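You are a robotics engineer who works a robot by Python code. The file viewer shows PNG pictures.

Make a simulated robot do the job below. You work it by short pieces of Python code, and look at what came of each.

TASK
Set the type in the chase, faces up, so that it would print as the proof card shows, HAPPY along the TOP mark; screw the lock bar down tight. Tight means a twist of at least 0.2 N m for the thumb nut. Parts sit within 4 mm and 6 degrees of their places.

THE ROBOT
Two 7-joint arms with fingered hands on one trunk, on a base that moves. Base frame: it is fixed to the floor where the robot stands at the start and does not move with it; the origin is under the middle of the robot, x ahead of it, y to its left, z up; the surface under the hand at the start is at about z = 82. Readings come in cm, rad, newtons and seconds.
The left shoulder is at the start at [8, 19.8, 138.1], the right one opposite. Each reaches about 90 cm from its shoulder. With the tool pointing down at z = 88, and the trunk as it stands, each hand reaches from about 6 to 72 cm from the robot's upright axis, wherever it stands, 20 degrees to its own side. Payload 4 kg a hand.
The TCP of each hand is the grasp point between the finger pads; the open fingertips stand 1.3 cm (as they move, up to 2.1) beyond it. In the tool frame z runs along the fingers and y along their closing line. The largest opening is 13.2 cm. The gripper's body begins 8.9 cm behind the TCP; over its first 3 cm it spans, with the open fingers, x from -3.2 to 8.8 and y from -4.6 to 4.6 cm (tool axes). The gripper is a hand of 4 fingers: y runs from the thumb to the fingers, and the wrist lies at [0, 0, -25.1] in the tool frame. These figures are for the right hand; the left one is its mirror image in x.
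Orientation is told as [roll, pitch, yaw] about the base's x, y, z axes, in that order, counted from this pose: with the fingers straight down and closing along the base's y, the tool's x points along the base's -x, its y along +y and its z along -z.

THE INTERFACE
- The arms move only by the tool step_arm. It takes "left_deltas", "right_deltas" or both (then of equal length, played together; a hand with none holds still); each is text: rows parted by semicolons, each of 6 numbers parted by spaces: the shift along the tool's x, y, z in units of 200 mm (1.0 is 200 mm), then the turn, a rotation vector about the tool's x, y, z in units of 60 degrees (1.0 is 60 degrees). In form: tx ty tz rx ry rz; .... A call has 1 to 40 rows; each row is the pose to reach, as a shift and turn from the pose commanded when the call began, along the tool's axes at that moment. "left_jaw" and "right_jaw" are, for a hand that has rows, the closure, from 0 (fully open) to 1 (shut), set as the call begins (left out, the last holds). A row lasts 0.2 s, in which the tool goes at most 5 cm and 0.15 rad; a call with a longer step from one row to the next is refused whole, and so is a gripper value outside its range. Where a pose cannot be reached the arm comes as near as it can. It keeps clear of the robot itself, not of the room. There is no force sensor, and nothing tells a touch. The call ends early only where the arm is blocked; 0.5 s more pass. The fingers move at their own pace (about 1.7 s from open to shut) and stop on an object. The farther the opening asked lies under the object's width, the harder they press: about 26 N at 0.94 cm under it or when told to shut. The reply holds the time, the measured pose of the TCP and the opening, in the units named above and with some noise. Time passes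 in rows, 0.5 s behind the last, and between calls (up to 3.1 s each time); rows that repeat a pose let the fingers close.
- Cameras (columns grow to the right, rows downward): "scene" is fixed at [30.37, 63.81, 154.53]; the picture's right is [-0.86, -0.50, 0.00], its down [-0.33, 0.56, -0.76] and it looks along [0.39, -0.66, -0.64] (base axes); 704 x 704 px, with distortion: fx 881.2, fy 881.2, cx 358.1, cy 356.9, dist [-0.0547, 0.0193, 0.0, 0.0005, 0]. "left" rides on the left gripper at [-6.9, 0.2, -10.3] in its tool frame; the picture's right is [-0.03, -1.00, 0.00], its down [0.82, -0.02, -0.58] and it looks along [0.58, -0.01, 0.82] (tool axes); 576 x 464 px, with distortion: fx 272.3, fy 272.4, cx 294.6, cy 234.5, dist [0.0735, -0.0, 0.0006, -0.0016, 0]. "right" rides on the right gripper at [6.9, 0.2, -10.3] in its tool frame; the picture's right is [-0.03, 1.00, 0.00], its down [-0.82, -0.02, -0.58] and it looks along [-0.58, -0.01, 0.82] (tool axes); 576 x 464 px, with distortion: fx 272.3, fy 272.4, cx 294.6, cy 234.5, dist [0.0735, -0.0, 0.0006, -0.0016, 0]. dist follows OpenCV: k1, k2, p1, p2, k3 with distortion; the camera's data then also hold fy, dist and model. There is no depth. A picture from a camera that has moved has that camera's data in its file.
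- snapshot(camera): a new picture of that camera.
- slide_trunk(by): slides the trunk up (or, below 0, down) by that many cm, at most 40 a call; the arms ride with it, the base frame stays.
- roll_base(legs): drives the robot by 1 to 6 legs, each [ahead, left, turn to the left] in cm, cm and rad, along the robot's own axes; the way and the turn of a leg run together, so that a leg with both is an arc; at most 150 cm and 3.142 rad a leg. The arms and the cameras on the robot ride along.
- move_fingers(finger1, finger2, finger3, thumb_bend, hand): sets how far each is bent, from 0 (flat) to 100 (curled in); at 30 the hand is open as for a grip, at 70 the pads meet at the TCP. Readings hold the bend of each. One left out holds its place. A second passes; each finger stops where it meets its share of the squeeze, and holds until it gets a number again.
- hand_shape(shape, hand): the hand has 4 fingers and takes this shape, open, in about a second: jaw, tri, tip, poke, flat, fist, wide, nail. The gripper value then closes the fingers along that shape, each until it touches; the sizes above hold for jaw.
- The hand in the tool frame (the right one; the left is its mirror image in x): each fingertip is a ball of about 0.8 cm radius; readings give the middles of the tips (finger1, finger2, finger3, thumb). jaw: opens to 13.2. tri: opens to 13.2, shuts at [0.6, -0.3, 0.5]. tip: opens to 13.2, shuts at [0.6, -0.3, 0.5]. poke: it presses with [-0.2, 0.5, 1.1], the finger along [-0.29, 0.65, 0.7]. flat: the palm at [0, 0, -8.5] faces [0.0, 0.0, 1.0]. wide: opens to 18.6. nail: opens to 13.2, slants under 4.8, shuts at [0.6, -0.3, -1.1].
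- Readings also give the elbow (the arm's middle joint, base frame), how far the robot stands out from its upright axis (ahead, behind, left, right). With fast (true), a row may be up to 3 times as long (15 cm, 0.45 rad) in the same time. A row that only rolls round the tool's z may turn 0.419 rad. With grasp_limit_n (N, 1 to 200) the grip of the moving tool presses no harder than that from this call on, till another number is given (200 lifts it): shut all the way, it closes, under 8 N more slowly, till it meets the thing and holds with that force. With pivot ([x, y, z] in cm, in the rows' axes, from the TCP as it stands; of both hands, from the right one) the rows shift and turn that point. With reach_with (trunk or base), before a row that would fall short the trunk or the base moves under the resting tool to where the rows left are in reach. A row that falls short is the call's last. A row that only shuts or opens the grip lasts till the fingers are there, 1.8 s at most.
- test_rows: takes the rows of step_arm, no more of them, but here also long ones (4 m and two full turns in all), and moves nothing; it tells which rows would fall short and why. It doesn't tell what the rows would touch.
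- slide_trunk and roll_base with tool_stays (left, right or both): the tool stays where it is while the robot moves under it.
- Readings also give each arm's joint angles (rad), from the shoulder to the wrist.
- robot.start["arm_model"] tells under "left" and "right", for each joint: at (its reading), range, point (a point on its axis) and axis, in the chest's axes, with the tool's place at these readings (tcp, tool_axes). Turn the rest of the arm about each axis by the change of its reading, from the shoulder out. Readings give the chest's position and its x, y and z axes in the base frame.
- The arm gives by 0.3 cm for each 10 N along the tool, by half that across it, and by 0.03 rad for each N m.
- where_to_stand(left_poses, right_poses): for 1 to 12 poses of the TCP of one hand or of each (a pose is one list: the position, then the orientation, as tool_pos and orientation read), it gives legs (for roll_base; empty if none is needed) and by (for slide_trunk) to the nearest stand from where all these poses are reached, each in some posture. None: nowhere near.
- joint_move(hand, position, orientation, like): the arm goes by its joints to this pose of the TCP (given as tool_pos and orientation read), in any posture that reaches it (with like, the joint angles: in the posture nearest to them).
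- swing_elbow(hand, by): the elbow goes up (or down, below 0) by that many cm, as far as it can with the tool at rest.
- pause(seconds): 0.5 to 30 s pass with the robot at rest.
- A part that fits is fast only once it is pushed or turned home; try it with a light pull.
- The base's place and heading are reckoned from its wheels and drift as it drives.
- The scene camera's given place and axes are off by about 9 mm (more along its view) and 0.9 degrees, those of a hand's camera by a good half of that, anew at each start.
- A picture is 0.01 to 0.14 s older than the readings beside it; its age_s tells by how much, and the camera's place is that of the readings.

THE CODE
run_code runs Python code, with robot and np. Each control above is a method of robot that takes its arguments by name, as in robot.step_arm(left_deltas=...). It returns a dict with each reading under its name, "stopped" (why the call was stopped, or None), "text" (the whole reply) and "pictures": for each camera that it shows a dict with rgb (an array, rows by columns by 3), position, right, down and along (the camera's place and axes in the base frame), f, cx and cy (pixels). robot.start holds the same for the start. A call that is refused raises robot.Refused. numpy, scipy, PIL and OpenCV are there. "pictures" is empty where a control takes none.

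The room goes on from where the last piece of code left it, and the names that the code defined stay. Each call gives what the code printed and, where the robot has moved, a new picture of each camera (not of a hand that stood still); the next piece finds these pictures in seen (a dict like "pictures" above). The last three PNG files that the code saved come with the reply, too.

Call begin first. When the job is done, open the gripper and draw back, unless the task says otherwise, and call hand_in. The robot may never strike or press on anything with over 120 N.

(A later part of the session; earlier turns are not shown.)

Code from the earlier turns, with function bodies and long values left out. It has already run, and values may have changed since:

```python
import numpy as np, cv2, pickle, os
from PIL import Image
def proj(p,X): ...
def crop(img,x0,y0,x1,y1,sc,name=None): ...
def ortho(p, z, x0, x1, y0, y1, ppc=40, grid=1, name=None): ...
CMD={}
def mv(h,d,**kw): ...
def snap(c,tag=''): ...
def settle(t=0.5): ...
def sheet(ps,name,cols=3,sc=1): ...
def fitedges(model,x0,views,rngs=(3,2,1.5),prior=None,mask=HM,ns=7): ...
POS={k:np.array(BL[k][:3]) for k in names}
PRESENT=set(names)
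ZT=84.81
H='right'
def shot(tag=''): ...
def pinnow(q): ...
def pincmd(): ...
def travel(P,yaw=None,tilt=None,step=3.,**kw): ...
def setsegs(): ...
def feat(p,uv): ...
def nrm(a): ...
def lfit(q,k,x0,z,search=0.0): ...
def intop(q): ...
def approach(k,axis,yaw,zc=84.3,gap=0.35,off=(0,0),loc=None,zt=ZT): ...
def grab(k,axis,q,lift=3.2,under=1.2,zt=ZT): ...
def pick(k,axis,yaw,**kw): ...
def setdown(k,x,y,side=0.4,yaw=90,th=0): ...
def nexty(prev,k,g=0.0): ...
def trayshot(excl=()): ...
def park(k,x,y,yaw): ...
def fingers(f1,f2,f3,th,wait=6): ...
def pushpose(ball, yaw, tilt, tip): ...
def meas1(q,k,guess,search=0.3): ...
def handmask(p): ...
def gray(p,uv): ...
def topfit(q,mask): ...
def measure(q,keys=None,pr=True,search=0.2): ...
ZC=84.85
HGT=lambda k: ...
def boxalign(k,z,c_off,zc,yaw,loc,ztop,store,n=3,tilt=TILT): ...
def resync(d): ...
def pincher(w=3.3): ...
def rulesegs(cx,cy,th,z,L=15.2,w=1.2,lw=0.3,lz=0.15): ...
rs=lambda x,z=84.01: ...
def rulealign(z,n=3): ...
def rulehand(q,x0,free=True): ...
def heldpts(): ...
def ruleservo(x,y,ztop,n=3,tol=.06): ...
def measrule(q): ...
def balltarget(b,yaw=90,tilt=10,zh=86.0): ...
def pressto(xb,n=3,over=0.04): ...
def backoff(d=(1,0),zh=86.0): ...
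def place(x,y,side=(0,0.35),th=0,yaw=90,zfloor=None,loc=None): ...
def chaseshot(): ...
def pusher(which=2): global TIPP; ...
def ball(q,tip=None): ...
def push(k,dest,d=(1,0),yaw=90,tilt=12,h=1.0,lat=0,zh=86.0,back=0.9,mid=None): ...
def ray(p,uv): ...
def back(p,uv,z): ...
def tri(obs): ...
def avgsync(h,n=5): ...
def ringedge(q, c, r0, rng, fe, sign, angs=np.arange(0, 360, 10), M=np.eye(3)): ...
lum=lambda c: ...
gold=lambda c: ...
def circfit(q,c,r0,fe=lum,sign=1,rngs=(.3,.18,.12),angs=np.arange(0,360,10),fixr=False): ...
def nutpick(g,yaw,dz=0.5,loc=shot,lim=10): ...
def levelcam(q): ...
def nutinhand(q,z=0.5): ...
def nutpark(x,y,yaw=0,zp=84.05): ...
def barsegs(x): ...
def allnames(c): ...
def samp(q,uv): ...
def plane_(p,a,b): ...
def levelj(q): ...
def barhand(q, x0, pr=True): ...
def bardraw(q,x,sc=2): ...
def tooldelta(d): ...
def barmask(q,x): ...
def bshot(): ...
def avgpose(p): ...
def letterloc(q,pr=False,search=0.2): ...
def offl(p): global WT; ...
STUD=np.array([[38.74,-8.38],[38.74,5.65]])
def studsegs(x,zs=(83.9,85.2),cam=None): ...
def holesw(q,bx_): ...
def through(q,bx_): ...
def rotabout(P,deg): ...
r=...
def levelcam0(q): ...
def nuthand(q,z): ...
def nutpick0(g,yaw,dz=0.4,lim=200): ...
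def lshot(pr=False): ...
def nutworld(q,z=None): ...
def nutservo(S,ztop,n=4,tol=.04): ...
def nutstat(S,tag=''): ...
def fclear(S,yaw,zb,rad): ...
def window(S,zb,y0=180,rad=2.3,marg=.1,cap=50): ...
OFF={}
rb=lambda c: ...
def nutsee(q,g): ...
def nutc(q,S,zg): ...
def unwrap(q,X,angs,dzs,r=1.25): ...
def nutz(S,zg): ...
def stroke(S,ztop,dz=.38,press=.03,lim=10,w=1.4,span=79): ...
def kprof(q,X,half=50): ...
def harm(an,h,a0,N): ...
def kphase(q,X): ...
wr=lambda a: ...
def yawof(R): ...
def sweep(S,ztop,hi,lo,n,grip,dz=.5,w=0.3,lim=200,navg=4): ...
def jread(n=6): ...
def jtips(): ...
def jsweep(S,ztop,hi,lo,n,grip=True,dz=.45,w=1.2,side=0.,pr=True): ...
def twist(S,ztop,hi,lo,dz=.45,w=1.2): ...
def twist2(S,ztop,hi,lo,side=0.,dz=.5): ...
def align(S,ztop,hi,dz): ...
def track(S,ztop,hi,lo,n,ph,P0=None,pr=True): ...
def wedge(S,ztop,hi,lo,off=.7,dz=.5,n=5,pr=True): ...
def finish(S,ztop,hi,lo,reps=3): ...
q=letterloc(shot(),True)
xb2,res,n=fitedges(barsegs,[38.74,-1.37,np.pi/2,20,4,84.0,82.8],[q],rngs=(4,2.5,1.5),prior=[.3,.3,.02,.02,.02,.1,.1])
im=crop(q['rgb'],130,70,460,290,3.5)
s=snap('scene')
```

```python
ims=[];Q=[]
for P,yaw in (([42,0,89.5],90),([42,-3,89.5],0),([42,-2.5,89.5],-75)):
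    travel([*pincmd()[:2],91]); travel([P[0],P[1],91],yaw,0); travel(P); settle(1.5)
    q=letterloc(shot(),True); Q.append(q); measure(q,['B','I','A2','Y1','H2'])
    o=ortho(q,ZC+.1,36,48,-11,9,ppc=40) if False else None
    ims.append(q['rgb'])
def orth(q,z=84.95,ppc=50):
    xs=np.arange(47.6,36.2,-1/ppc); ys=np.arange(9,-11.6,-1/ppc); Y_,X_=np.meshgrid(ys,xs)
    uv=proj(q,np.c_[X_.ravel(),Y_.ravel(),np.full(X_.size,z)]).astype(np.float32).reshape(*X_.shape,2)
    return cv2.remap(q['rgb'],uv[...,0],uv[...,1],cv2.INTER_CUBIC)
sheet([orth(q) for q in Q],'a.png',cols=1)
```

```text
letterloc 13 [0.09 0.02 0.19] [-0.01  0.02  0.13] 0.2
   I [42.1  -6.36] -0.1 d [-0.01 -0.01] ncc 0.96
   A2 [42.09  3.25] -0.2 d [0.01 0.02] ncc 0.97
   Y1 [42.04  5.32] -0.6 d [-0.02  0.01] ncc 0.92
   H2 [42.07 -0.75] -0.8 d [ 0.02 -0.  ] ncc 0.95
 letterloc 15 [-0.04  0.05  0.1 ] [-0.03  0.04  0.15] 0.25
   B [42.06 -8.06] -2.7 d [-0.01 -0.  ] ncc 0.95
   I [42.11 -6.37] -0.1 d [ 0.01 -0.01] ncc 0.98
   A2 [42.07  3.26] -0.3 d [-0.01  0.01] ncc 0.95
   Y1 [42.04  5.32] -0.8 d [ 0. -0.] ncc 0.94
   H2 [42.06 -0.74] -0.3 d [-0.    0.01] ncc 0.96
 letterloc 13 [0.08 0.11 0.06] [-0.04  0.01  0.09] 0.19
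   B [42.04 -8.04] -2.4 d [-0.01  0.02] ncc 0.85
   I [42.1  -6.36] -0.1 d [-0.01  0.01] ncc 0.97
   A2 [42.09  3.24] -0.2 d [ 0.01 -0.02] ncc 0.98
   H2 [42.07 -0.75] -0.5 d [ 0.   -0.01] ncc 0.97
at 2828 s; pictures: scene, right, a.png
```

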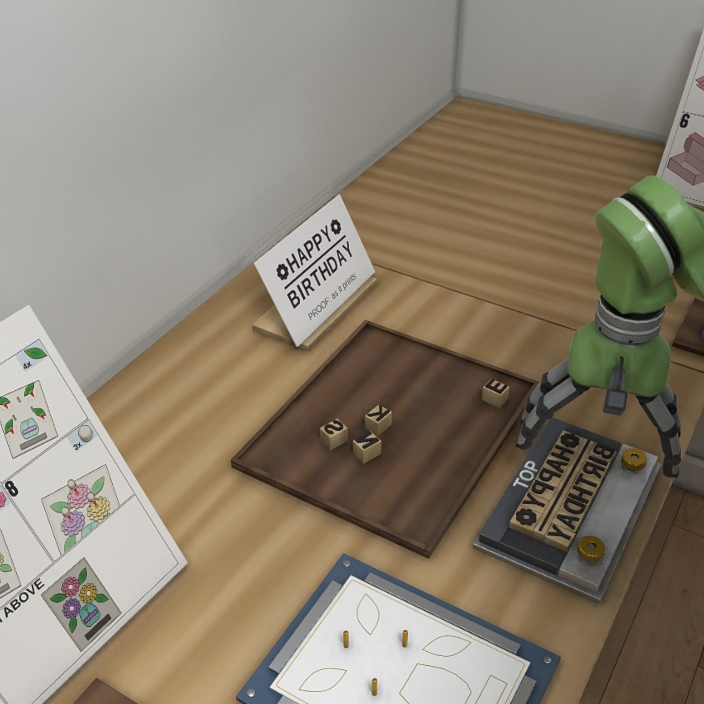

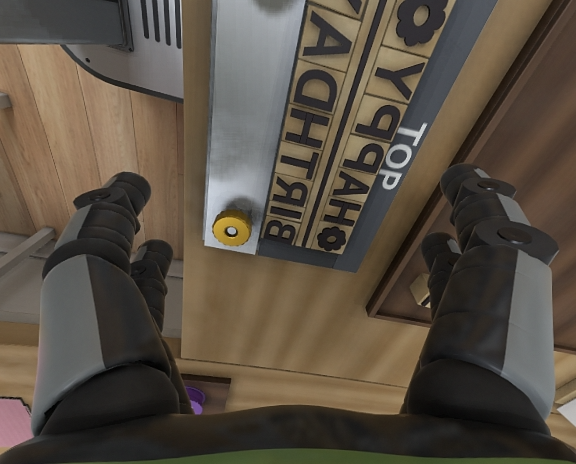

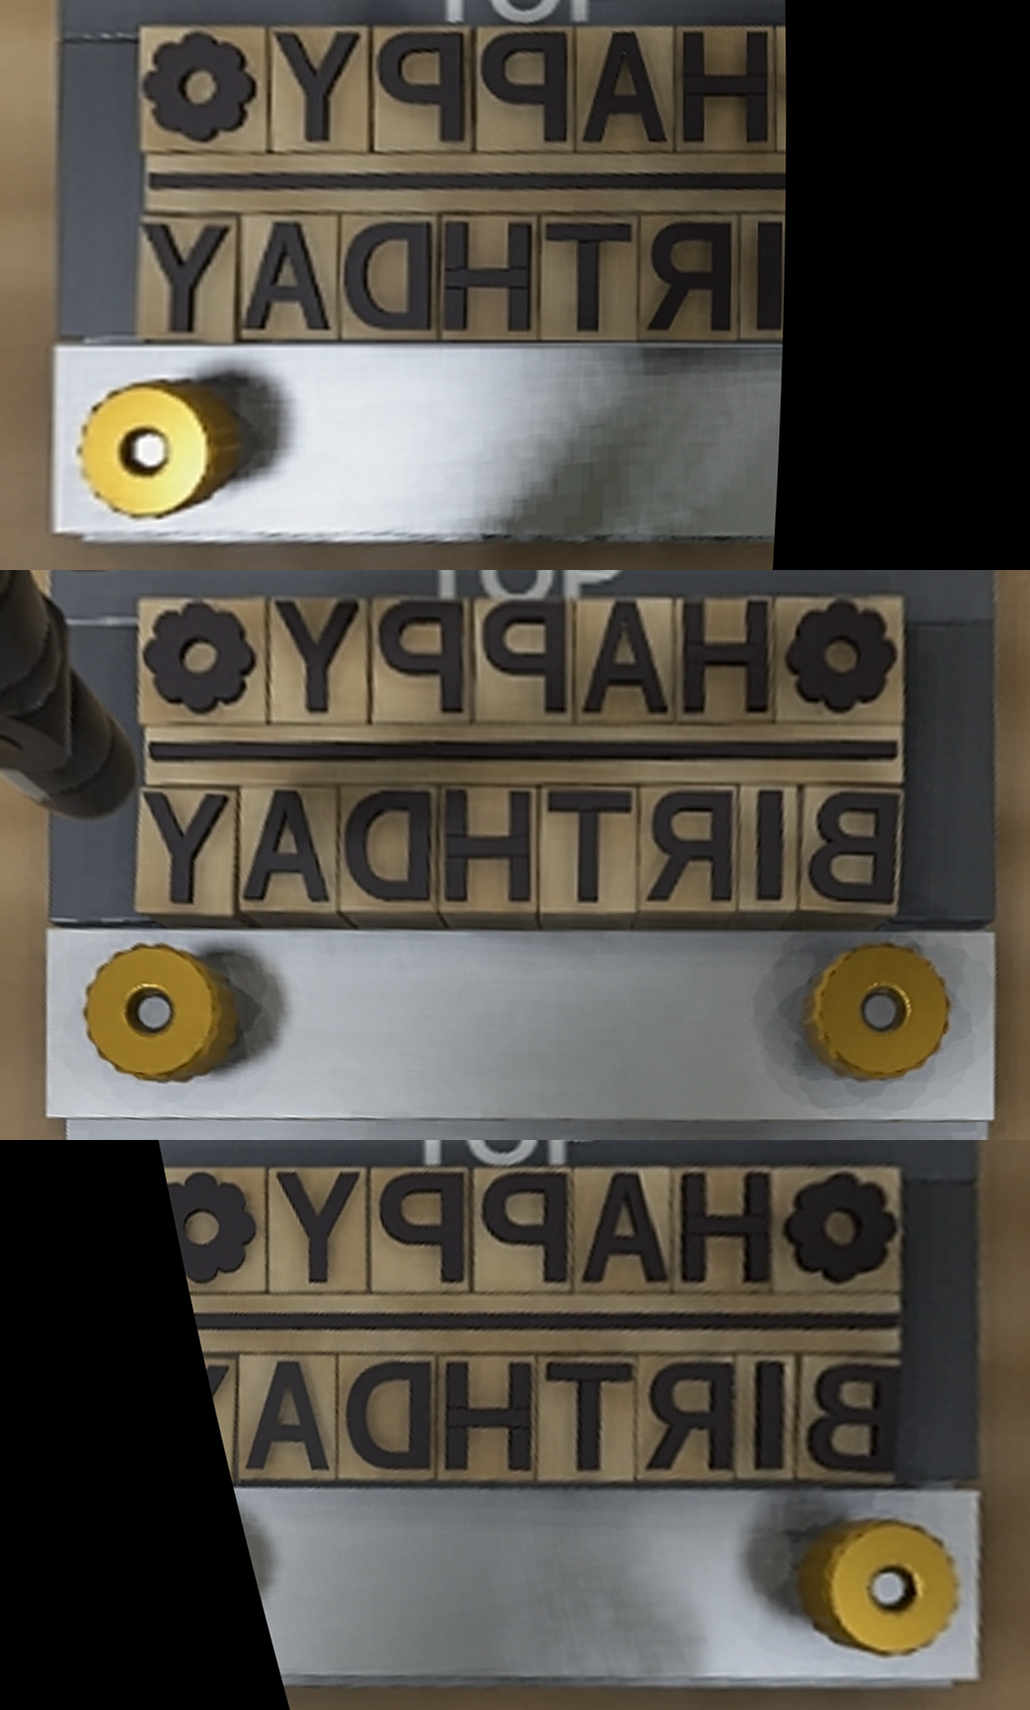

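```python
travel([*pincmd()[:2],95]); travel([55,-3,98],0,0); settle(1)
q=shot(); q['mask']=None
for k in sorted(PRESENT): x,c=lfit(q,k,POS[k],ZT,.4); print(k,np.round(x[:2]-POS[k][:2],2),round(np.degrees(x[2]-POS[k][2]),1),round(c,2))
travel([46,-18,106],0,0); r=settle(2); print(r[H+'_tool_pos'],r[H+'_width'],r['left_tool_pos'],r['left_width'])
s=snap('scene'); Image.fromarray(np.hstack([robot.start['pictures']['scene']['rgb'],s['rgb']])).save('a.png')
```

```text
E [-0.03 -0.23] -0.2 0.98
K [-0.03 -0.22] -0.3 0.97
N [-0.01 -0.21] -0.4 0.94
S [ 0.05 -0.25] -0.9 0.95
STOP None [ 0.42  1.3  -0.64] [ 0.002 -0.002  0.002]
t: 2835.4
left_tool_pos: [23.0, 65.7, 108.84]
left_orientation: [0.003, 0.002, 1.49]
left_width: 13.2
left_shape: jaw
left_bend: [30.0, 30.0, 30.0, 30.0]
left_fingertips: [[-1.86, 7.35, 0.54], [1.83, 7.42, 0.51], [1.86, -7.42, 0.45], [-1.79, -7.4, 0.51]]
left_joint angles: [1.491, -0.356, 1.658, 0.754, 1.859, 2.845, -2.857]
left_elbow: [20.76, 36.87, 123.27]
right_tool_pos: [48.22, -16.7, 105.86]
right_orientation: [0.002, -0.002, 0.002]
right_width: 12.97
right_shape: jaw
right_bend: [30.0, 30.0, 30.0, 31.0]
right_fingertips: [[1.82, 7.4, 0.45], [-1.8, 7.42, 0.51], [-1.78, -7.41, 0.54], [1.9, -7.45, 0.51]]
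right_joint angles: [0.112, -0.974, 1.665, 1.372, 1.857, 2.852, 0.176]
right_elbow: [19.52, -13.66, 119.78]
right hand out of reach, approached as far as the arm can: row 7 (row 7: the arm would meet the robot's body; short by 1.8 cm and 0.0 rad)
right joints allow a turn about the tool's z of: [2.793, -3.142]
trunk travel left (down, up): [-81.0, 3.0]
robot x, y, heading: [12.15, 5.82, 0.003]
stands out: [41.3, 27.5, 69.2, 31.1]
chest position: [12.02, 6.16, 139.86]
chest axes: [[1.0, 0.0025, -0.0007], [-0.0025, 1.0, -0.0009], [0.0007, 0.0009, 1.0]]
Traceback (most recent call last):
  File "code172", line 4, in <module>
    travel([46,-18,106],0,0); r=settle(2); print(r[H+'_tool_pos'],r[H+'_width'],r['left_tool_pos'],r['left_width'])
    ~~~~~~^^^^^^^^^^^^^^^^^^
  File "code28", line 14, in travel
    return play(H,[pinpose(p0+(np.array(P)-p0)*k/n,y0+(yaw-y0)*k/n,t0+(tilt-t0)*k/n) for k in range(1,n+1)],**kw)
Stop
at 2835 s; pictures: scene, right
```

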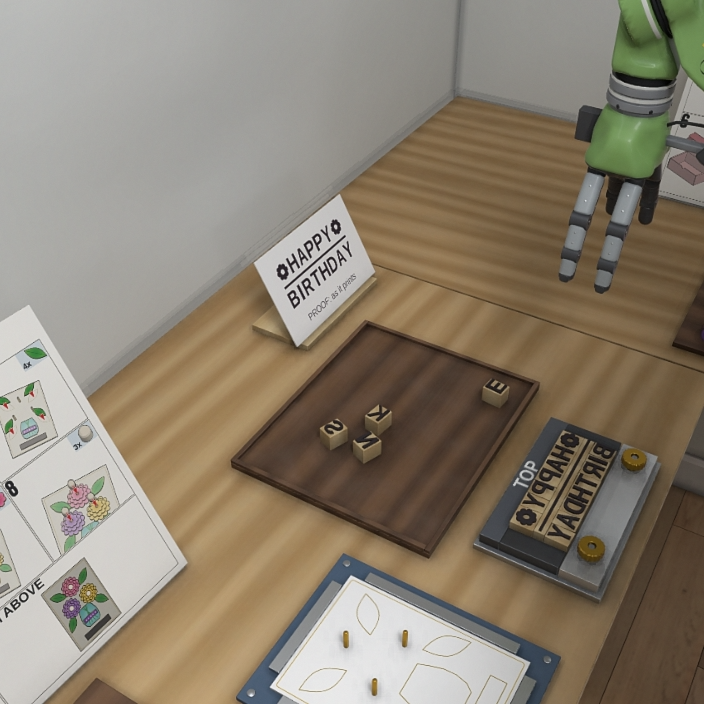

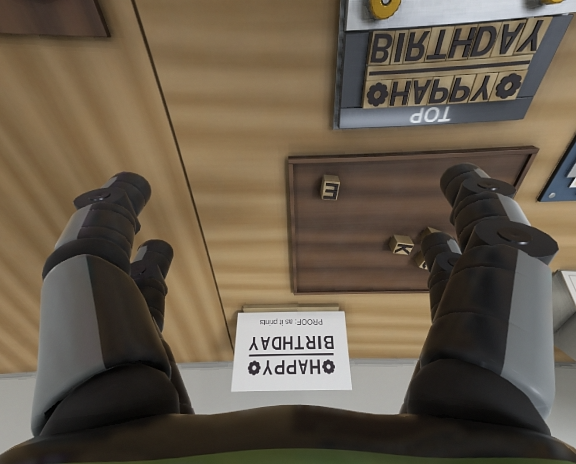

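```python
avgsync(H,2); mv(H,[3,0,-1]); r=settle(2); print(r[H+'_tool_pos'],r[H+'_width'],r['stopped'])
s=snap('scene'); Image.fromarray(np.hstack([robot.start['pictures']['scene']['rgb'],s['rgb']])).save('a.png')
```

```text
[51.24, -16.54, 104.77] 12.97 None
at 2839 s; pictures: scene, right, a.png
```

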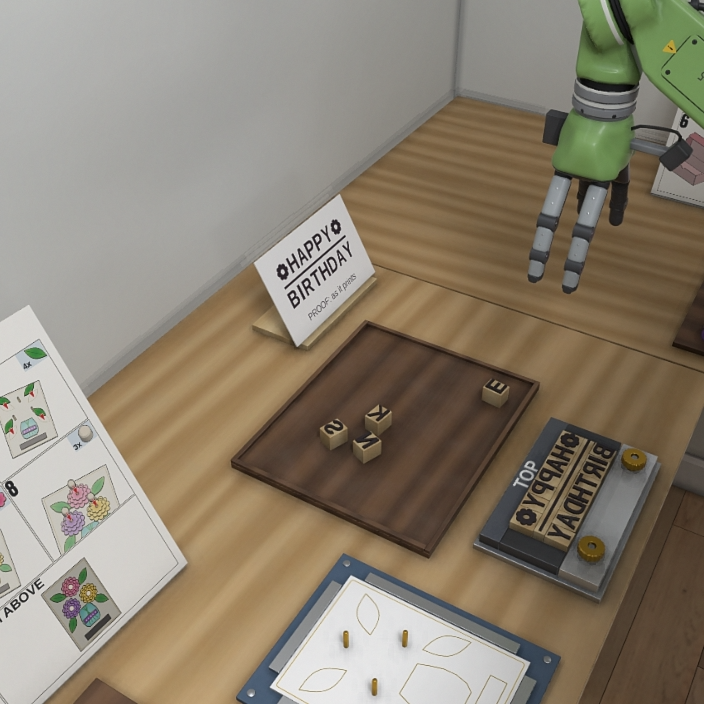

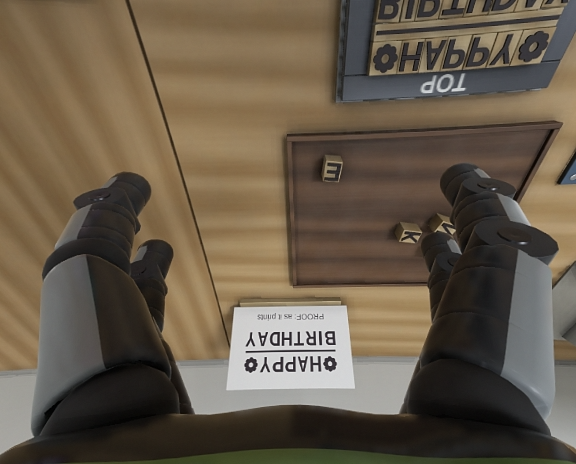

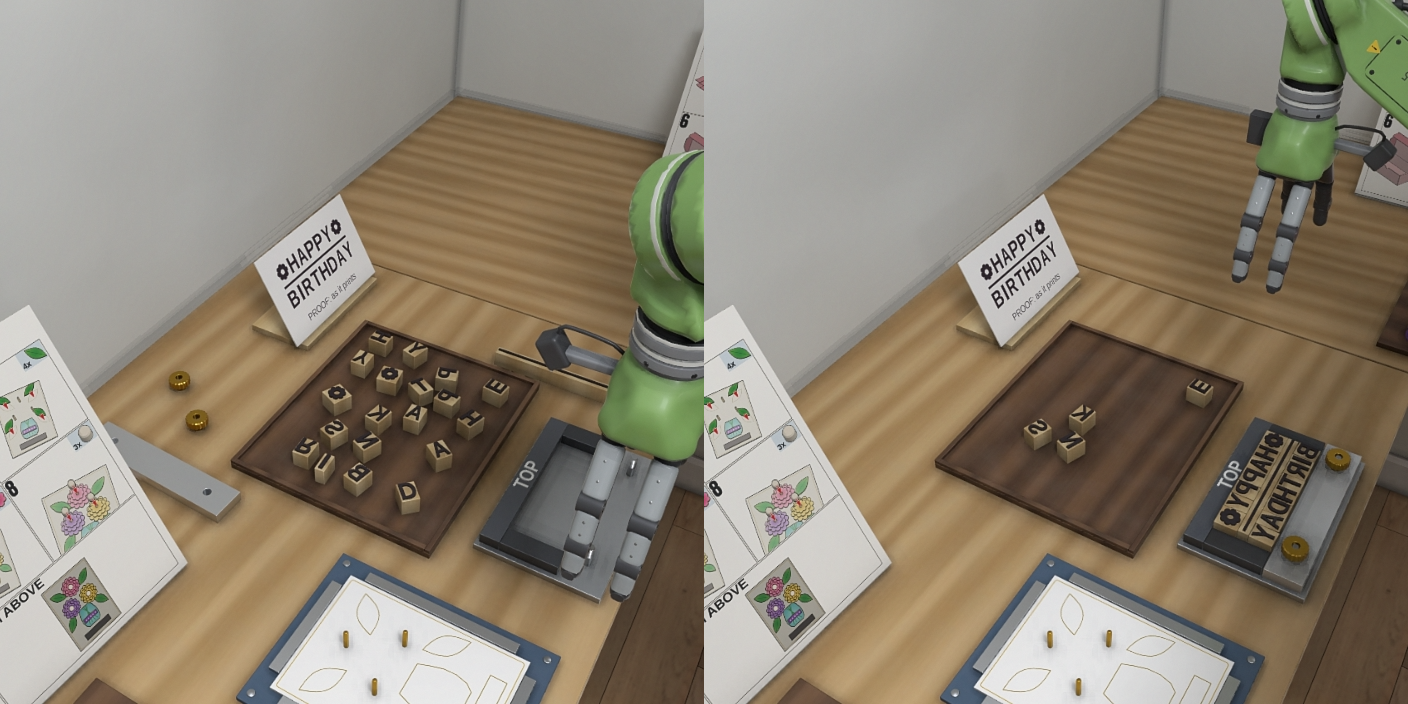

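Request:
hand_in()

```text
Handed in.
```

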